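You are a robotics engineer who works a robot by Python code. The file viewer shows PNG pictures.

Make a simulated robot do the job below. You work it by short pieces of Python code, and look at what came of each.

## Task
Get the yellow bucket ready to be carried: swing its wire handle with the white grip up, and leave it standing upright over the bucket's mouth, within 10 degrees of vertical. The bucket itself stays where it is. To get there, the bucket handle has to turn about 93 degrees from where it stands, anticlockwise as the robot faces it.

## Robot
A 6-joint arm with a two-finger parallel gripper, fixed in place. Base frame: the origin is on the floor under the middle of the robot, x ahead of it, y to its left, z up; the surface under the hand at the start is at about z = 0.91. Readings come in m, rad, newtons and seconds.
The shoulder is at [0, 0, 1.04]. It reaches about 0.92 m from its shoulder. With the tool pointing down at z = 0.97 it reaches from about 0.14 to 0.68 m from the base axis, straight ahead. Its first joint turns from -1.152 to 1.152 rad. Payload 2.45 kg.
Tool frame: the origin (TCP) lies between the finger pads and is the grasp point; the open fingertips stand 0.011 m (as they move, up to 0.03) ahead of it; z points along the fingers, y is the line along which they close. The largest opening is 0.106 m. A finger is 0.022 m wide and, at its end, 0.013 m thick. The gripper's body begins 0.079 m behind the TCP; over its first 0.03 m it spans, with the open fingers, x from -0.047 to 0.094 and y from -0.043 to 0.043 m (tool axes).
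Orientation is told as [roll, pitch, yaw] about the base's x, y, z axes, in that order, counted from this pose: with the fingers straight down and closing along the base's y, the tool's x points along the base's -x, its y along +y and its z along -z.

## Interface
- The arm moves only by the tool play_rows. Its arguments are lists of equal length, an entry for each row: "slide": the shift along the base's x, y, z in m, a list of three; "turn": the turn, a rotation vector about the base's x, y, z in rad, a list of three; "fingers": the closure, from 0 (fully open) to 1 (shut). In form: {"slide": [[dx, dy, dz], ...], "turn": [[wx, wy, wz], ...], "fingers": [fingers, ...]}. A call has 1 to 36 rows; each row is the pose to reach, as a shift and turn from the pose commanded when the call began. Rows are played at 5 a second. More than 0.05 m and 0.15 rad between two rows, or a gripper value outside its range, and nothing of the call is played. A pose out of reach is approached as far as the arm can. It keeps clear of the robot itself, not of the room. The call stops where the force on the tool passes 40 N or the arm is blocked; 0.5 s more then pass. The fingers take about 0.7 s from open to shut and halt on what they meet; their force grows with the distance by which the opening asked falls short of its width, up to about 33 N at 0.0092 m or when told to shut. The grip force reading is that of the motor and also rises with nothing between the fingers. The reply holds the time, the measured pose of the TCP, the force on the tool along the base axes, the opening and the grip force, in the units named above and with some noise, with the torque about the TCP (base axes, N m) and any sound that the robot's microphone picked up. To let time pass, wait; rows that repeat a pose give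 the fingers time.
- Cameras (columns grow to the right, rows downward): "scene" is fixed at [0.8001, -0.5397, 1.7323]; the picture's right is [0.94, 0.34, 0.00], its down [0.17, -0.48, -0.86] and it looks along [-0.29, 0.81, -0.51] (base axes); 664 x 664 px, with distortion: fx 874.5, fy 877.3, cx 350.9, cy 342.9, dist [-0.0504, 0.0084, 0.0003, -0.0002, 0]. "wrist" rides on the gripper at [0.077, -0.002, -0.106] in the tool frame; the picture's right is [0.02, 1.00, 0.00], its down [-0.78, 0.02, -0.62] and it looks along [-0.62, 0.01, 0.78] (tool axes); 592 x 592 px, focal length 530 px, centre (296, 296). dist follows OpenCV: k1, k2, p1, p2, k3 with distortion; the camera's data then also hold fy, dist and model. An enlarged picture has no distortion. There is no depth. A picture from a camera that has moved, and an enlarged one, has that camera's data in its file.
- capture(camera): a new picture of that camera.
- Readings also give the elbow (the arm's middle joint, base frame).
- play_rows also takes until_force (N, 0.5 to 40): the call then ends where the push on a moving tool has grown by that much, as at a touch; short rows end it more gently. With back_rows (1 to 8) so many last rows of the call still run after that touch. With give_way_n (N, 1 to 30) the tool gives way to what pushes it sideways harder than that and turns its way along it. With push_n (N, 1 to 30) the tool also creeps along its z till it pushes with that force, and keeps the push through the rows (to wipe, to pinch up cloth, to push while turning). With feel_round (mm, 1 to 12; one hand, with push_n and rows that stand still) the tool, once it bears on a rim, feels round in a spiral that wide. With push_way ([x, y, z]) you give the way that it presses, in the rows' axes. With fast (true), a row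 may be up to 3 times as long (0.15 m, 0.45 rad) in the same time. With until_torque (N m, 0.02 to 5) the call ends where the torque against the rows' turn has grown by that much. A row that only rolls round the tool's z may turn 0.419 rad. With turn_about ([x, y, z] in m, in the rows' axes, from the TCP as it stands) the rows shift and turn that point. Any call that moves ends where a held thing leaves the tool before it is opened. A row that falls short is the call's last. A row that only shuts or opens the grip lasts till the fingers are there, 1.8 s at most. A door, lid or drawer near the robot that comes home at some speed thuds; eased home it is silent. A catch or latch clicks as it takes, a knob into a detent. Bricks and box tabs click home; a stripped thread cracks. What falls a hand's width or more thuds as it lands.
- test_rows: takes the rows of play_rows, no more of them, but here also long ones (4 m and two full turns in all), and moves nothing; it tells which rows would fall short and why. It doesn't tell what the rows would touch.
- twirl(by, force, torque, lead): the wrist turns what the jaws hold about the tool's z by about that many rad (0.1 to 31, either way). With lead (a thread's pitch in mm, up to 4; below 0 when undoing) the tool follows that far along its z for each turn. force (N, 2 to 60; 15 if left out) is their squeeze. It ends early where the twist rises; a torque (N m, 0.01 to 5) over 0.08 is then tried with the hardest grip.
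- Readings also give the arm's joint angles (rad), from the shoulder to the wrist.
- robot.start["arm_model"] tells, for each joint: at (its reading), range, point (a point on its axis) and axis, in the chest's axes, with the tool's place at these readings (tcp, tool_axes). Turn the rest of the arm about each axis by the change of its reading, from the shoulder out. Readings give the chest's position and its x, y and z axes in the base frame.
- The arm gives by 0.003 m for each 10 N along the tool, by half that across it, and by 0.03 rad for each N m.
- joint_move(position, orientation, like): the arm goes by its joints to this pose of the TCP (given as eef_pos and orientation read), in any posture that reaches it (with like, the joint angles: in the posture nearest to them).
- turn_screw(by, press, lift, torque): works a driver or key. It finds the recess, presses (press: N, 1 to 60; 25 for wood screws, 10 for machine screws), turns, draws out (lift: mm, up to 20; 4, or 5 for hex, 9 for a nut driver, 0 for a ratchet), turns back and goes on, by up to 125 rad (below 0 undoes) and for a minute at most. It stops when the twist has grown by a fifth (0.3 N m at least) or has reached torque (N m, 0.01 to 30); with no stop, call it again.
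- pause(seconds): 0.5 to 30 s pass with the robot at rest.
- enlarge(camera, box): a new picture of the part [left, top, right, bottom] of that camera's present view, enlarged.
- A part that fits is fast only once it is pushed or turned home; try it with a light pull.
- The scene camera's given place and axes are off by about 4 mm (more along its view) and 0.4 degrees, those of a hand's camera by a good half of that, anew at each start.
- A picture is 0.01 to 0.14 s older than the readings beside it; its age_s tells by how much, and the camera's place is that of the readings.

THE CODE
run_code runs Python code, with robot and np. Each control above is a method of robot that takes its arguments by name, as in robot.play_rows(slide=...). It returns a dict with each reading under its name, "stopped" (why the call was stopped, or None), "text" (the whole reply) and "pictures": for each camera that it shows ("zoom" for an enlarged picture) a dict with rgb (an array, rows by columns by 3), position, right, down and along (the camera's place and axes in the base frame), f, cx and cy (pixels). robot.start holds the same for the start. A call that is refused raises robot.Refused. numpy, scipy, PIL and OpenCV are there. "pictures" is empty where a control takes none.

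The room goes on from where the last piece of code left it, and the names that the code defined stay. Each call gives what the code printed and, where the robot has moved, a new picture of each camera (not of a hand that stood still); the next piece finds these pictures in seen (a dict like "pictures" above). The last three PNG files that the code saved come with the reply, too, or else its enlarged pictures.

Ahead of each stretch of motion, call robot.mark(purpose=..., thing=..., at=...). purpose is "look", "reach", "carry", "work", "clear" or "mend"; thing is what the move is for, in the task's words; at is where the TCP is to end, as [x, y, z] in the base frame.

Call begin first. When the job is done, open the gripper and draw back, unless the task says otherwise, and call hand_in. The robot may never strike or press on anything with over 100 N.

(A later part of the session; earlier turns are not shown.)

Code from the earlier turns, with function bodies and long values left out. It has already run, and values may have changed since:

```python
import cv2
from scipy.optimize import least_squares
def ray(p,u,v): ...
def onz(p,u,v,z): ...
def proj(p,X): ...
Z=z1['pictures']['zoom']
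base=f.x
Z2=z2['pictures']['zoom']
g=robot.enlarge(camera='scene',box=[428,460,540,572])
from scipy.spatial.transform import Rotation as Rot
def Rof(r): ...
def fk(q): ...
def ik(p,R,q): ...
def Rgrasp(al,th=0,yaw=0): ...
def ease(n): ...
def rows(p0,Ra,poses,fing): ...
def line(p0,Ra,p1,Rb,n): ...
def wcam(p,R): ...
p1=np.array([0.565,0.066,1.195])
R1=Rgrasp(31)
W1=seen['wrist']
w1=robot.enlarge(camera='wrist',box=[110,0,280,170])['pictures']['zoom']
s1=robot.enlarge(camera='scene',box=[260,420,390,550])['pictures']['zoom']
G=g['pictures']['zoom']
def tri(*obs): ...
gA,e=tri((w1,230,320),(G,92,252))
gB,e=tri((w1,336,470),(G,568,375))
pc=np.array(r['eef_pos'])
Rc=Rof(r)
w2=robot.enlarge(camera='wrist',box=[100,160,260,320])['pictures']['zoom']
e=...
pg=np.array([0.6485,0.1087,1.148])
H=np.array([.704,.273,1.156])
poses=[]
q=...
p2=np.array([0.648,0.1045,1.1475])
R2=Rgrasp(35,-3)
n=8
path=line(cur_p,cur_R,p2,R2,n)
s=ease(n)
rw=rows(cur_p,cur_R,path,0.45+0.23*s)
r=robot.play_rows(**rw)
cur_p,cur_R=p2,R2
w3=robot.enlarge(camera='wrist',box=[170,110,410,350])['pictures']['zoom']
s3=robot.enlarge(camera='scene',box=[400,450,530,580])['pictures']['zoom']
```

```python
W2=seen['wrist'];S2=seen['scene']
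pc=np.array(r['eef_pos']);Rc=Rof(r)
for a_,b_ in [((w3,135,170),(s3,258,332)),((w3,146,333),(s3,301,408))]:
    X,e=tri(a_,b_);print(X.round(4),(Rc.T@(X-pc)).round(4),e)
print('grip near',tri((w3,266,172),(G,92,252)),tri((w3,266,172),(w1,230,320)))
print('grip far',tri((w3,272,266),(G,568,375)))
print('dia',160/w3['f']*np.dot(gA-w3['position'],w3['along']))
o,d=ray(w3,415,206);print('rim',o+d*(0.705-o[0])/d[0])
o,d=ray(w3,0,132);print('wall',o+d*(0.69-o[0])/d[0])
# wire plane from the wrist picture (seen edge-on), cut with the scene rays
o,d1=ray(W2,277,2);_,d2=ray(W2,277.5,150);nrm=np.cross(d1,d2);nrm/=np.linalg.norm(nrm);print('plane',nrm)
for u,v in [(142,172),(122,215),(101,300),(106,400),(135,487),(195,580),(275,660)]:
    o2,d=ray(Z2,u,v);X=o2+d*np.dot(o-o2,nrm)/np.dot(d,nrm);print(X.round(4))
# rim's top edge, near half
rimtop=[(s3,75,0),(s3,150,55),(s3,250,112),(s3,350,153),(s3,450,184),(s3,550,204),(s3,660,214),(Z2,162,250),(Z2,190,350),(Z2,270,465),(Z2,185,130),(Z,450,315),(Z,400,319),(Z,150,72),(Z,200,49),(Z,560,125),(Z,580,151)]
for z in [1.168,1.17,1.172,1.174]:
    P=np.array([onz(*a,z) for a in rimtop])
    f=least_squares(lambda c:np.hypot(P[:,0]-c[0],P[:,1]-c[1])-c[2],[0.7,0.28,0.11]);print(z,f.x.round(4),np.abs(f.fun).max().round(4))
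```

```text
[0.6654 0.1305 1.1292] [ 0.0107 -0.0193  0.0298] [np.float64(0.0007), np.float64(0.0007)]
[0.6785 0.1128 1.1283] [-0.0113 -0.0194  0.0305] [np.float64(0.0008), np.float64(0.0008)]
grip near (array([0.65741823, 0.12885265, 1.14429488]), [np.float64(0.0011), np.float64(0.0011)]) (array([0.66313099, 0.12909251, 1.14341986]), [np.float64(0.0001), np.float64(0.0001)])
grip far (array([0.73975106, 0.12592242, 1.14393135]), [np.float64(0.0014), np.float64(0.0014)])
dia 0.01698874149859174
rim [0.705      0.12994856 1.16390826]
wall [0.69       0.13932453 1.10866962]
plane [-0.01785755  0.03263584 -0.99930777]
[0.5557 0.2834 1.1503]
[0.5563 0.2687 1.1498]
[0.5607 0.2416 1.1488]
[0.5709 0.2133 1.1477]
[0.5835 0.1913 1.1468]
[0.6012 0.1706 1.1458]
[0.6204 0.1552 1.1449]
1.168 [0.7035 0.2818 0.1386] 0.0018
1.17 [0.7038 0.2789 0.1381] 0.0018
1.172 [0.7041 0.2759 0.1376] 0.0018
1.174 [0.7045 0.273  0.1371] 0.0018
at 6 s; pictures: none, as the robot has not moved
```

```python
H=np.array([.704,.274,1.153]);yw=np.radians(-2);ax=np.array([np.cos(yw),np.sin(yw),0])
pg=cur_p+np.array([0.0,0.003,-0.0012]);Rg=cur_R.copy()
def arc(d):  # d: degrees turned from the start
    Rr=Rot.from_rotvec(-ax*np.radians(d)).as_matrix()
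    k=np.clip((d-23)/22,0,1);k=3*k*k-2*k**3
    return H+Rr@(pg+k*np.array([.003,.007,0])-H),Rr@Rg
robot.mark(purpose='reach',thing="white grip of the bucket's handle",at=pg.tolist())
r=robot.play_rows(**rows(cur_p,cur_R,line(cur_p,cur_R,pg,Rg,2),[.75,.805]));print(r['text']);cur_p,cur_R=pg,Rg
if r['stopped'] is None and np.linalg.norm(r['contact_force'])<3:
    path=[arc(d) for d in 45*ease(13)]
    robot.mark(purpose='work',thing="bucket's wire handle",at=path[-1][0].tolist())
    r=robot.play_rows(**rows(cur_p,cur_R,path,[.805]*13));print(r['text']);cur_p,cur_R=path[-1]
w4=robot.enlarge(camera='wrist',box=[170,110,410,350])['pictures']['zoom']
s4=robot.enlarge(camera='scene',box=[360,330,664,664])['pictures']['zoom']
```

```text
time: 6.7
eef_pos: [0.648, 0.1064, 1.1465]
orientation: [1.604, 0.038, -0.964]
contact_force: [0.5, 0.2, -0.3]
ft_torque: [0.01, -0.01, 0.01]
grip_width: 0.0212
grip_force: 0.1
joint angles: [0.049, 0.459, 0.0, 2.25, 1.625, 0.654, -0.003]
elbow: [0.1368, -0.0088, 1.3191]
joints allow a turn about the tool's z of: [2.967, -2.967]
chest position: [-0.0006, 0.0002, 1.0398]
chest axes: [[1.0, 0.0, 0.0], [0.0, 1.0, 0.0], [0.0, 0.0, 1.0]]
time: 9.8
eef_pos: [0.6515, 0.1572, 1.264]
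orientation: [1.074, -0.562, -0.819]
contact_force: [0.4, -0.6, -0.1]
ft_torque: [-0.03, 0.03, 0.02]
grip_width: 0.0212
grip_force: 0.3
joint angles: [-0.134, 0.274, 0.0, 1.522, 0.642, 0.529, 0.234]
elbow: [0.0835, 0.0123, 1.3383]
joints allow a turn about the tool's z of: [2.793, -3.142]
chest position: [-0.0006, 0.0002, 1.0398]
chest axes: [[1.0, 0.0, 0.0], [0.0, 1.0, 0.0], [0.0, 0.0, 1.0]]
at 10 s; pictures: scene, wrist, 026_zoom.png, 027_zoom.png
```

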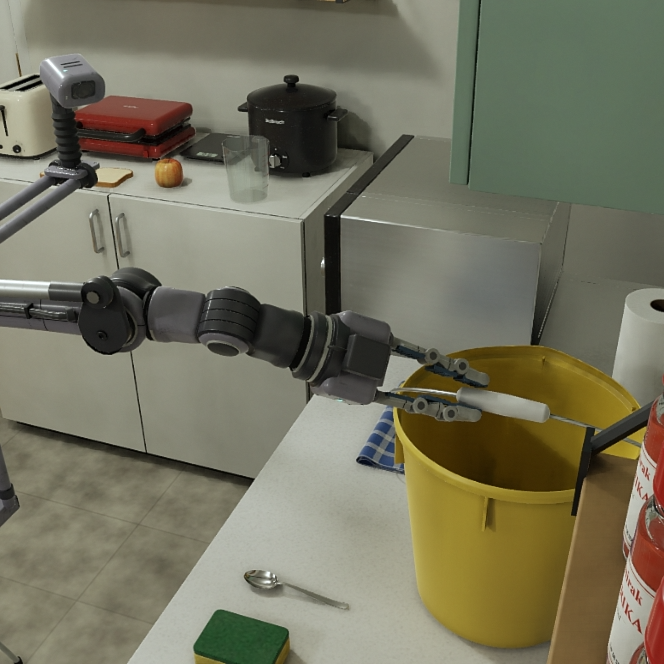

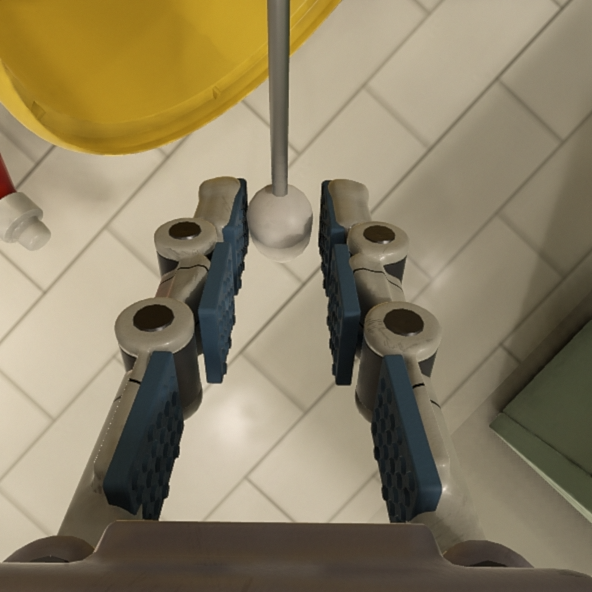

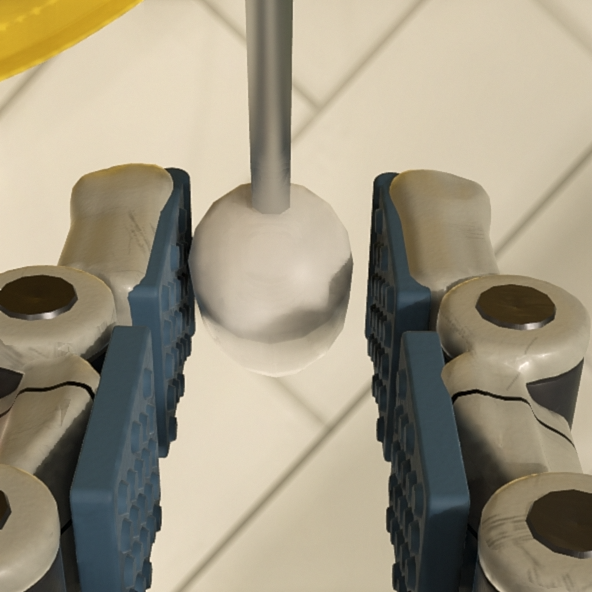

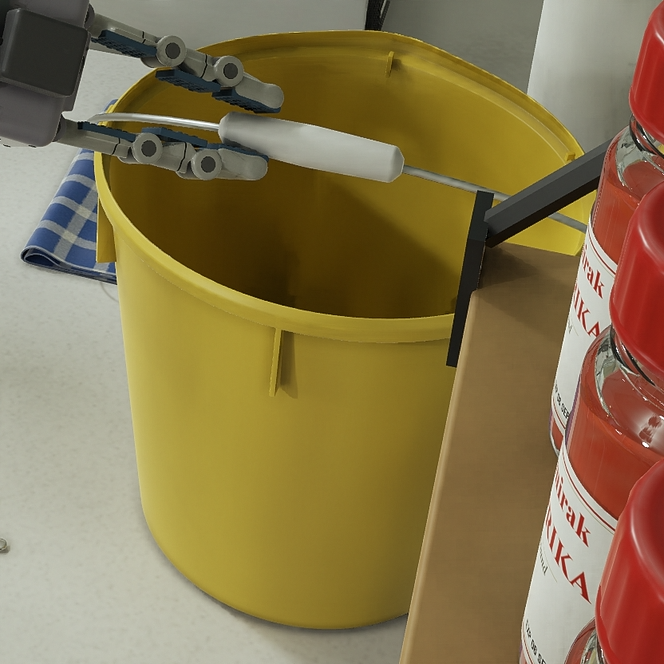

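```python
W3=seen['wrist']
print('cab',tri((W3,490,425),(W1,578,128)))
o,d=ray(W3,490,425);cab=o+d*(0.946-o[0])/d[0];print(cab)
print('grip',tri((w4,272,260),(s4,229,128)))
path=[arc(45+d) for d in 48*ease(12)]
rw=rows(cur_p,cur_R,path,[.805]*12)
t=robot.test_rows(**rw);print(t['text'],path[-1][0])
if 'every row' in t['text'] and cab[2]>1.44:
    robot.mark(purpose='work',thing="bucket's wire handle",at=path[-1][0].tolist())
    r=robot.play_rows(**rw);print(r['text']);cur_p,cur_R=path[-1]
w5=robot.enlarge(camera='wrist',box=[170,110,410,350])['pictures']['zoom']
s5=robot.enlarge(camera='scene',box=[370,210,650,490])['pictures']['zoom']
s6=robot.enlarge(camera='scene',box=[360,330,664,664])['pictures']['zoom']
```

```text
cab (array([0.93159338, 0.1692222 , 1.45254765]), [np.float64(0.0001), np.float64(0.0001)])
[0.946      0.16959975 1.45912964]
grip (array([0.65955185, 0.16628563, 1.25059187]), [np.float64(0.0021), np.float64(0.0021)])
would fall short: row 11, 12 (row 11: the arm is stretched; short by 0.008 m and 0.052 rad; no clear posture reaches the last pose from here; it does with the tool turned by [0.105, -0.192, 0.14] rad about the base axes) [0.65668865 0.2774017  1.31438217]
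at 10 s; pictures: scene, wrist, 030_zoom.png, 031_zoom.png, 032_zoom.png
```

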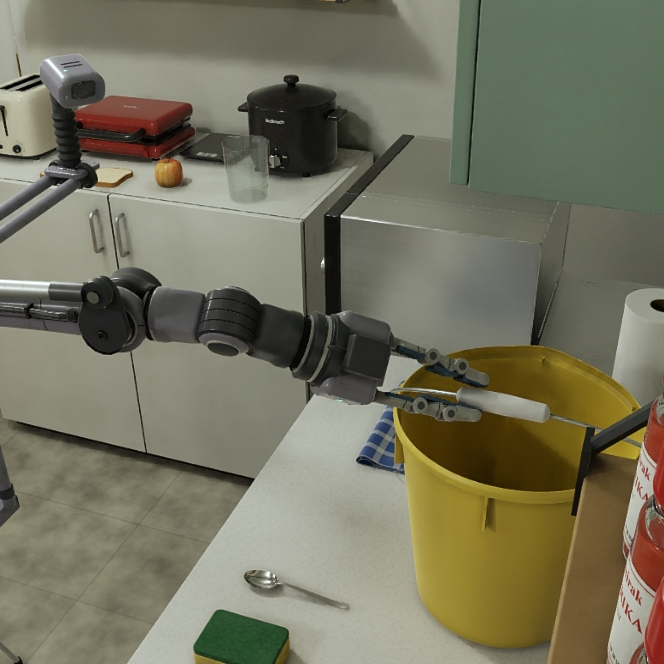

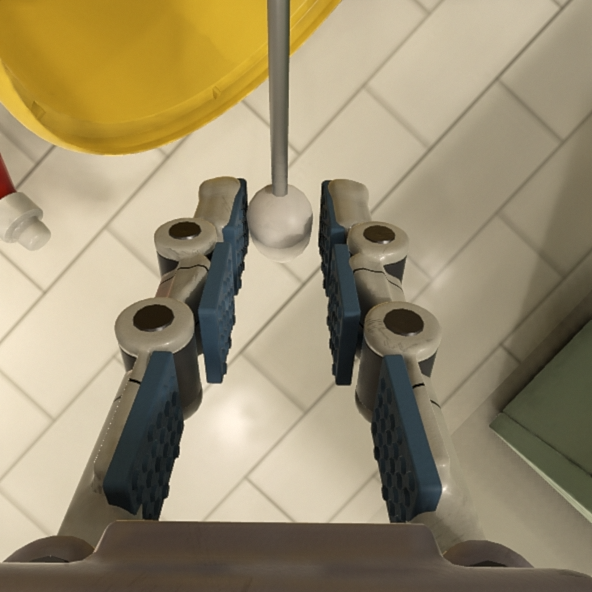

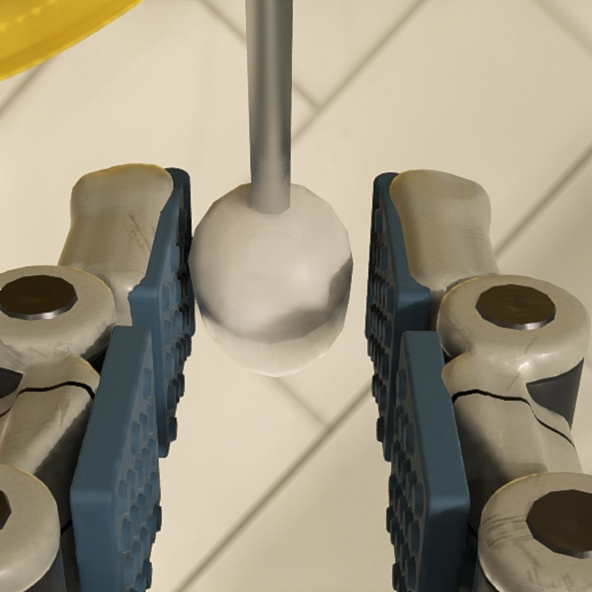

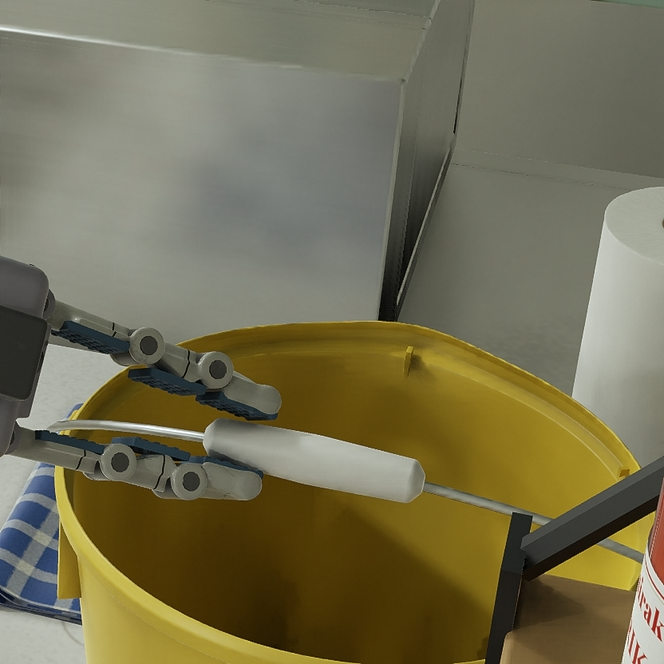

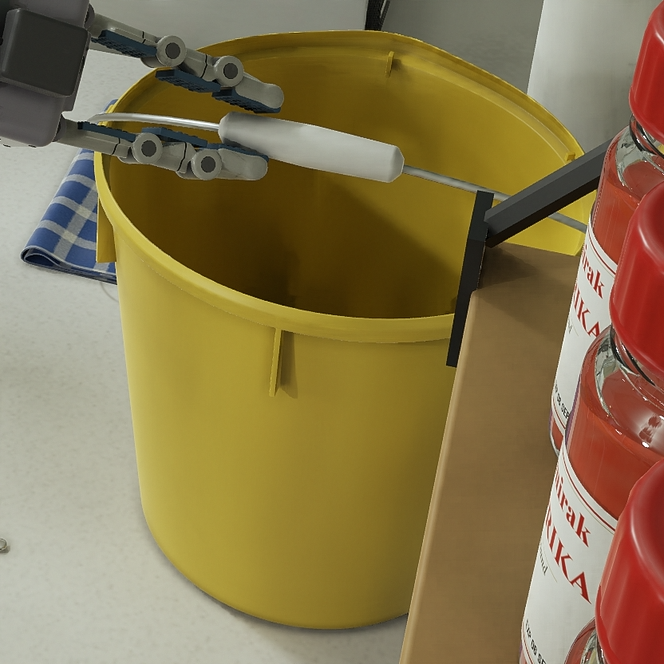

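```python
cpt=np.array([0.002,0,0.022])
def arc2(d):
    p,R=arc(d);k=(d-45)/48
    Rn=R@Rot.from_euler('y',-12*k,degrees=True).as_matrix()
    return p+R@cpt-Rn@cpt,Rn
path=[arc2(45+d) for d in 48*ease(12)]
print(path[-1][1][:,2])
rw=rows(cur_p,cur_R,path,[.805]*12)
t=robot.test_rows(**rw);print(t['text'],path[-1][0])
if 'every row' in t['text'] and abs(path[-1][1][2,2])<0.5:
    robot.mark(purpose='work',thing="bucket's wire handle",at=path[-1][0].tolist())
    r=robot.play_rows(**rw);print(r['text']);cur_p,cur_R=path[-1]
w5=robot.enlarge(camera='wrist',box=[170,110,410,350])['pictures']['zoom']
s5=robot.enlarge(camera='scene',box=[370,210,650,490])['pictures']['zoom']
s6=robot.enlarge(camera='scene',box=[360,330,664,664])['pictures']['zoom']
```

```text
[ 0.90571612 -0.03329818 -0.42257489]
every row is in reach [0.65396348 0.27750173 1.31065506]
time: 12.5
eef_pos: [0.6531, 0.2767, 1.3123]
orientation: [-0.004, -1.133, -0.031]
contact_force: [-0.5, 0.7, -0.2]
ft_torque: [0.0, 0.0, 0.01]
grip_width: 0.0212
grip_force: 0.0
joint angles: [-0.564, 0.545, 0.0, 1.213, -0.878, 0.726, 1.014]
elbow: [0.1342, 0.0855, 1.3065]
joints allow a turn about the tool's z of: [1.92, -4.014]
chest position: [-0.0006, 0.0002, 1.0398]
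chest axes: [[1.0, 0.0, 0.0], [0.0, 1.0, 0.0], [0.0, 0.0, 1.0]]
at 13 s; pictures: scene, wrist, 036_zoom.png, 037_zoom.png, 038_zoom.png
```

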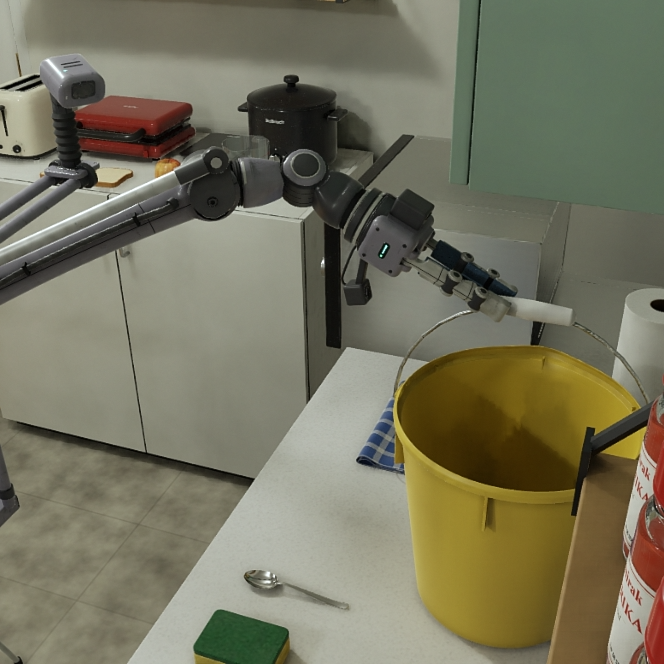

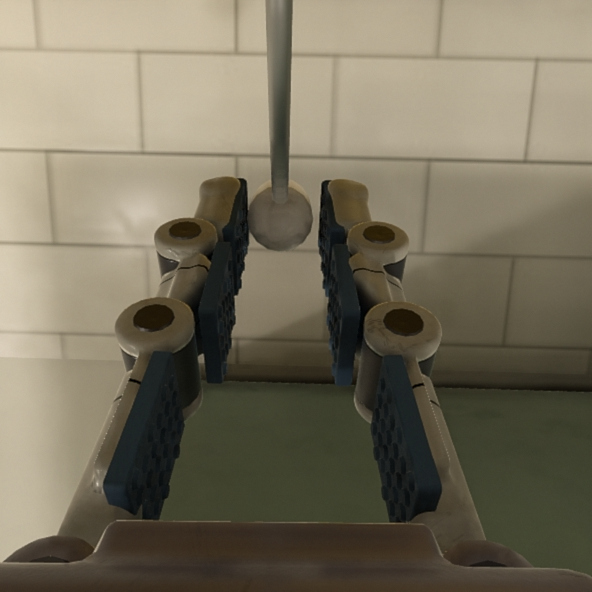

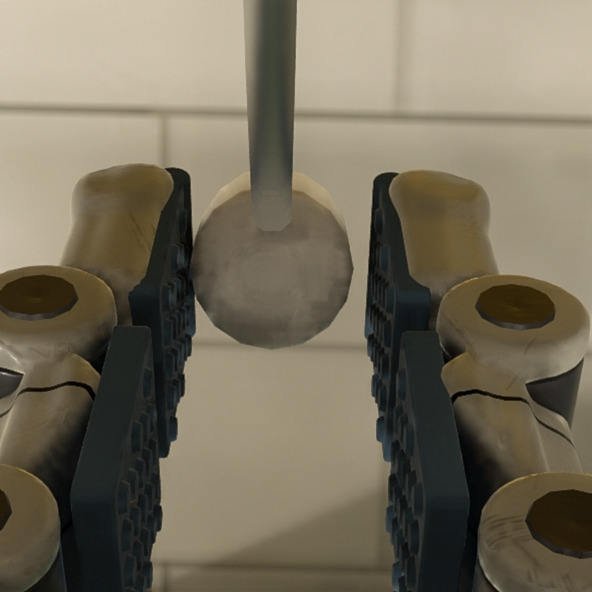

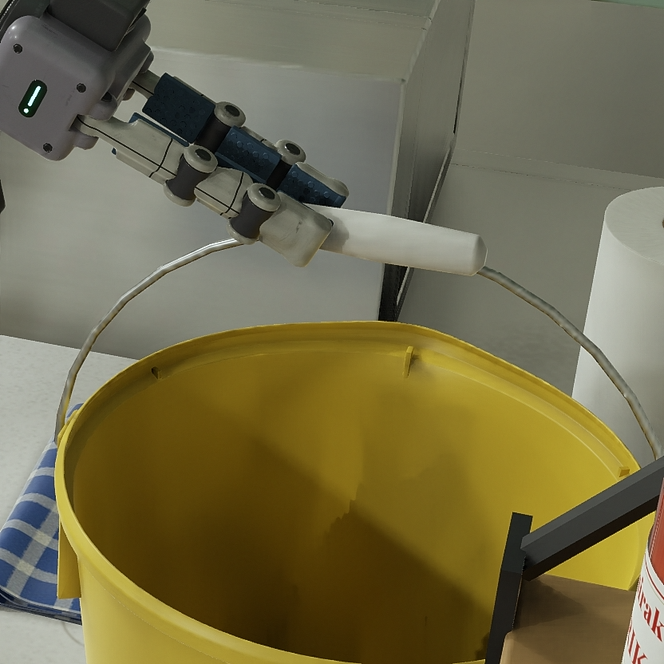

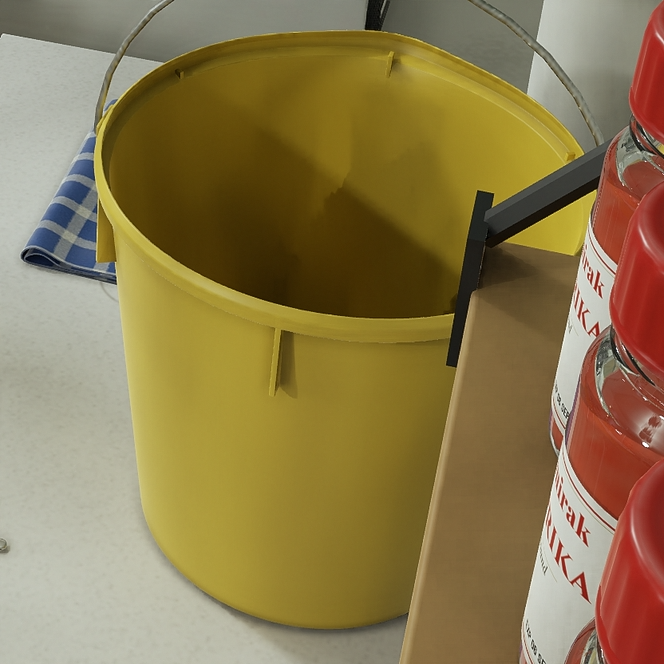

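```python
pe=cur_p+np.array([-0.13,0.004,0.035])
n=10
s=np.arange(1,n+1)/n;s=np.clip((s-0.1)/0.9,0,1);s=3*s*s-2*s**3
path=[(cur_p+(pe-cur_p)*k,cur_R) for k in s]
rw=rows(cur_p,cur_R,path,[.55,.3,.1]+[0]*7)
t=robot.test_rows(**rw);print(t['text'])
if 'every row' in t['text']:
    robot.mark(purpose='clear',thing="bucket's wire handle",at=pe.tolist())
    r=robot.play_rows(**rw);print(r['text']);cur_p=pe
s7=robot.enlarge(camera='scene',box=[370,210,650,490])['pictures']['zoom']
s8=robot.enlarge(camera='scene',box=[360,330,664,664])['pictures']['zoom']
```

```text
every row is in reach
time: 15.3
eef_pos: [0.5223, 0.2805, 1.3462]
orientation: [-0.005, -1.134, -0.031]
contact_force: [-0.2, 0.8, 0.9]
ft_torque: [0.0, -0.02, -0.01]
grip_width: 0.106
grip_force: 0.0
joint angles: [-0.735, 0.188, 0.0, 1.234, -0.979, 0.864, 1.157]
elbow: [0.0396, 0.0378, 1.3469]
joints allow a turn about the tool's z of: [1.745, -4.189]
chest position: [-0.0006, 0.0002, 1.0398]
chest axes: [[1.0, 0.0, 0.0], [0.0, 1.0, 0.0], [0.0, 0.0, 1.0]]
at 15 s; pictures: scene, wrist, 042_zoom.png, 043_zoom.png
```

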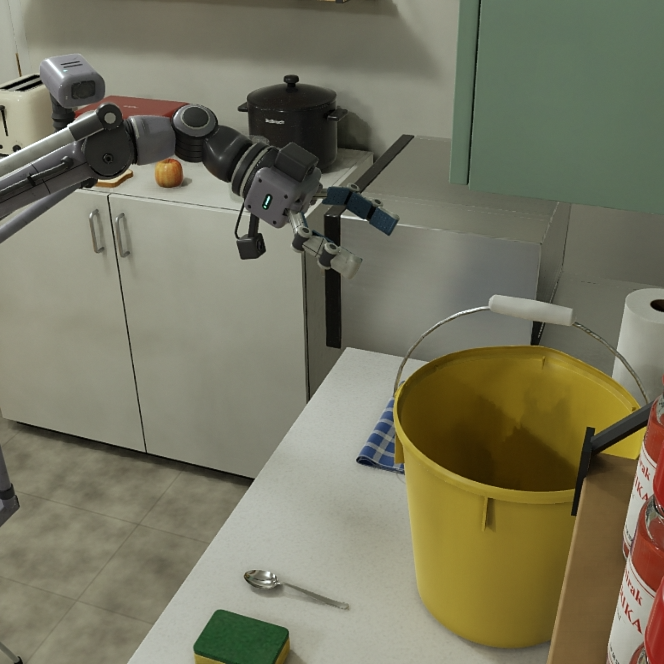

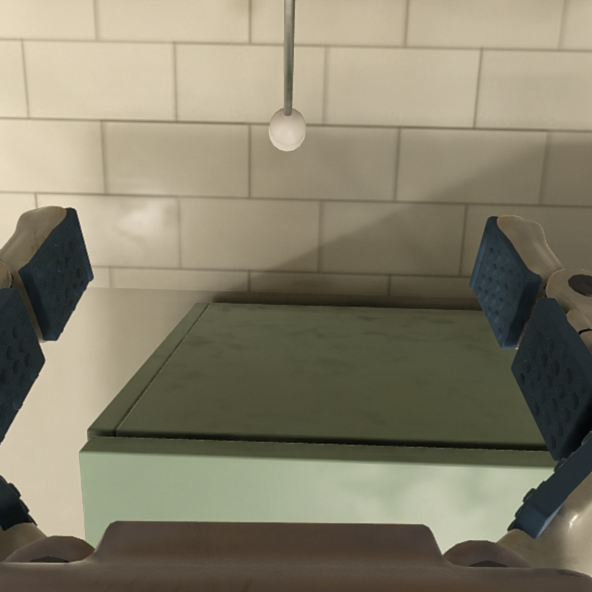

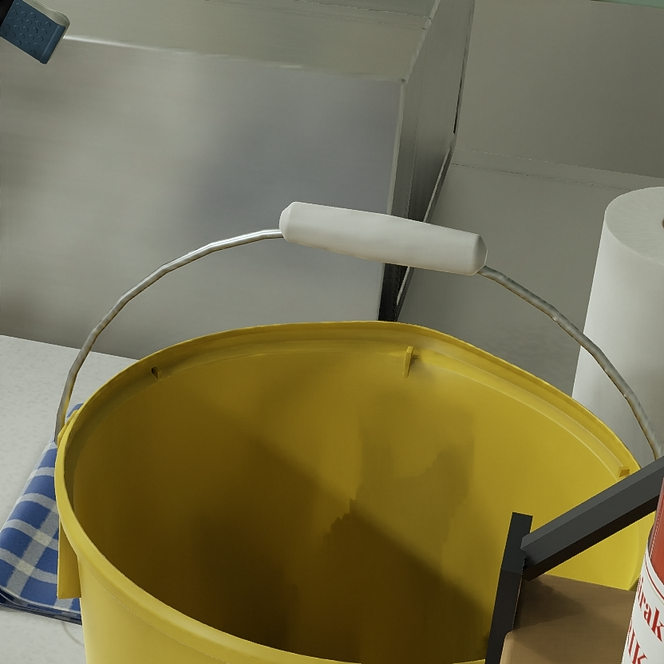

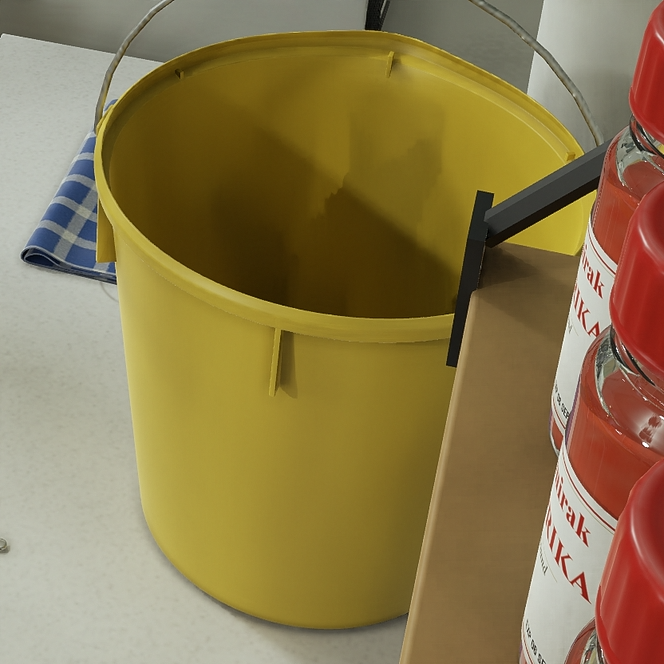

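```python
W4=seen['wrist']
X,e=tri((W4,287,132),(s7,292,221));v=X-H
print(X,e,'lean deg',np.degrees(np.arctan2(v@np.cross([0,0,1],ax),v[2])))
o,d1=ray(W4,289.5,2);_,d2=ray(W4,287,132);nrm=np.cross(d1,d2);nrm/=np.linalg.norm(nrm);print('wire plane lean',np.degrees(np.arcsin(nrm[2])))
hsv=cv2.cvtColor(s8['rgb'],cv2.COLOR_RGB2HSV);m2=(hsv[...,0]>15)&(hsv[...,0]<35)&(hsv[...,1]>150)
P=np.array([onz(s8,u,np.where(m2[:,u])[0].max()+0.5,0.91) for u in range(170,405,10)])
print(least_squares(lambda c:np.hypot(P[:,0]-c[0],P[:,1]-c[1])-base[2],[0.7,0.28]).x-base[:2])
```

```text
[0.6653789  0.27263762 1.30366938] [np.float64(0.0005), np.float64(0.0005)] lean deg -1.0302075130612092
wire plane lean -0.13849504714417707
[0.00074855 0.00134496]
at 15 s; pictures: none, as the robot has not moved
```

Request:
hand_in()

```text
Handed in.
```

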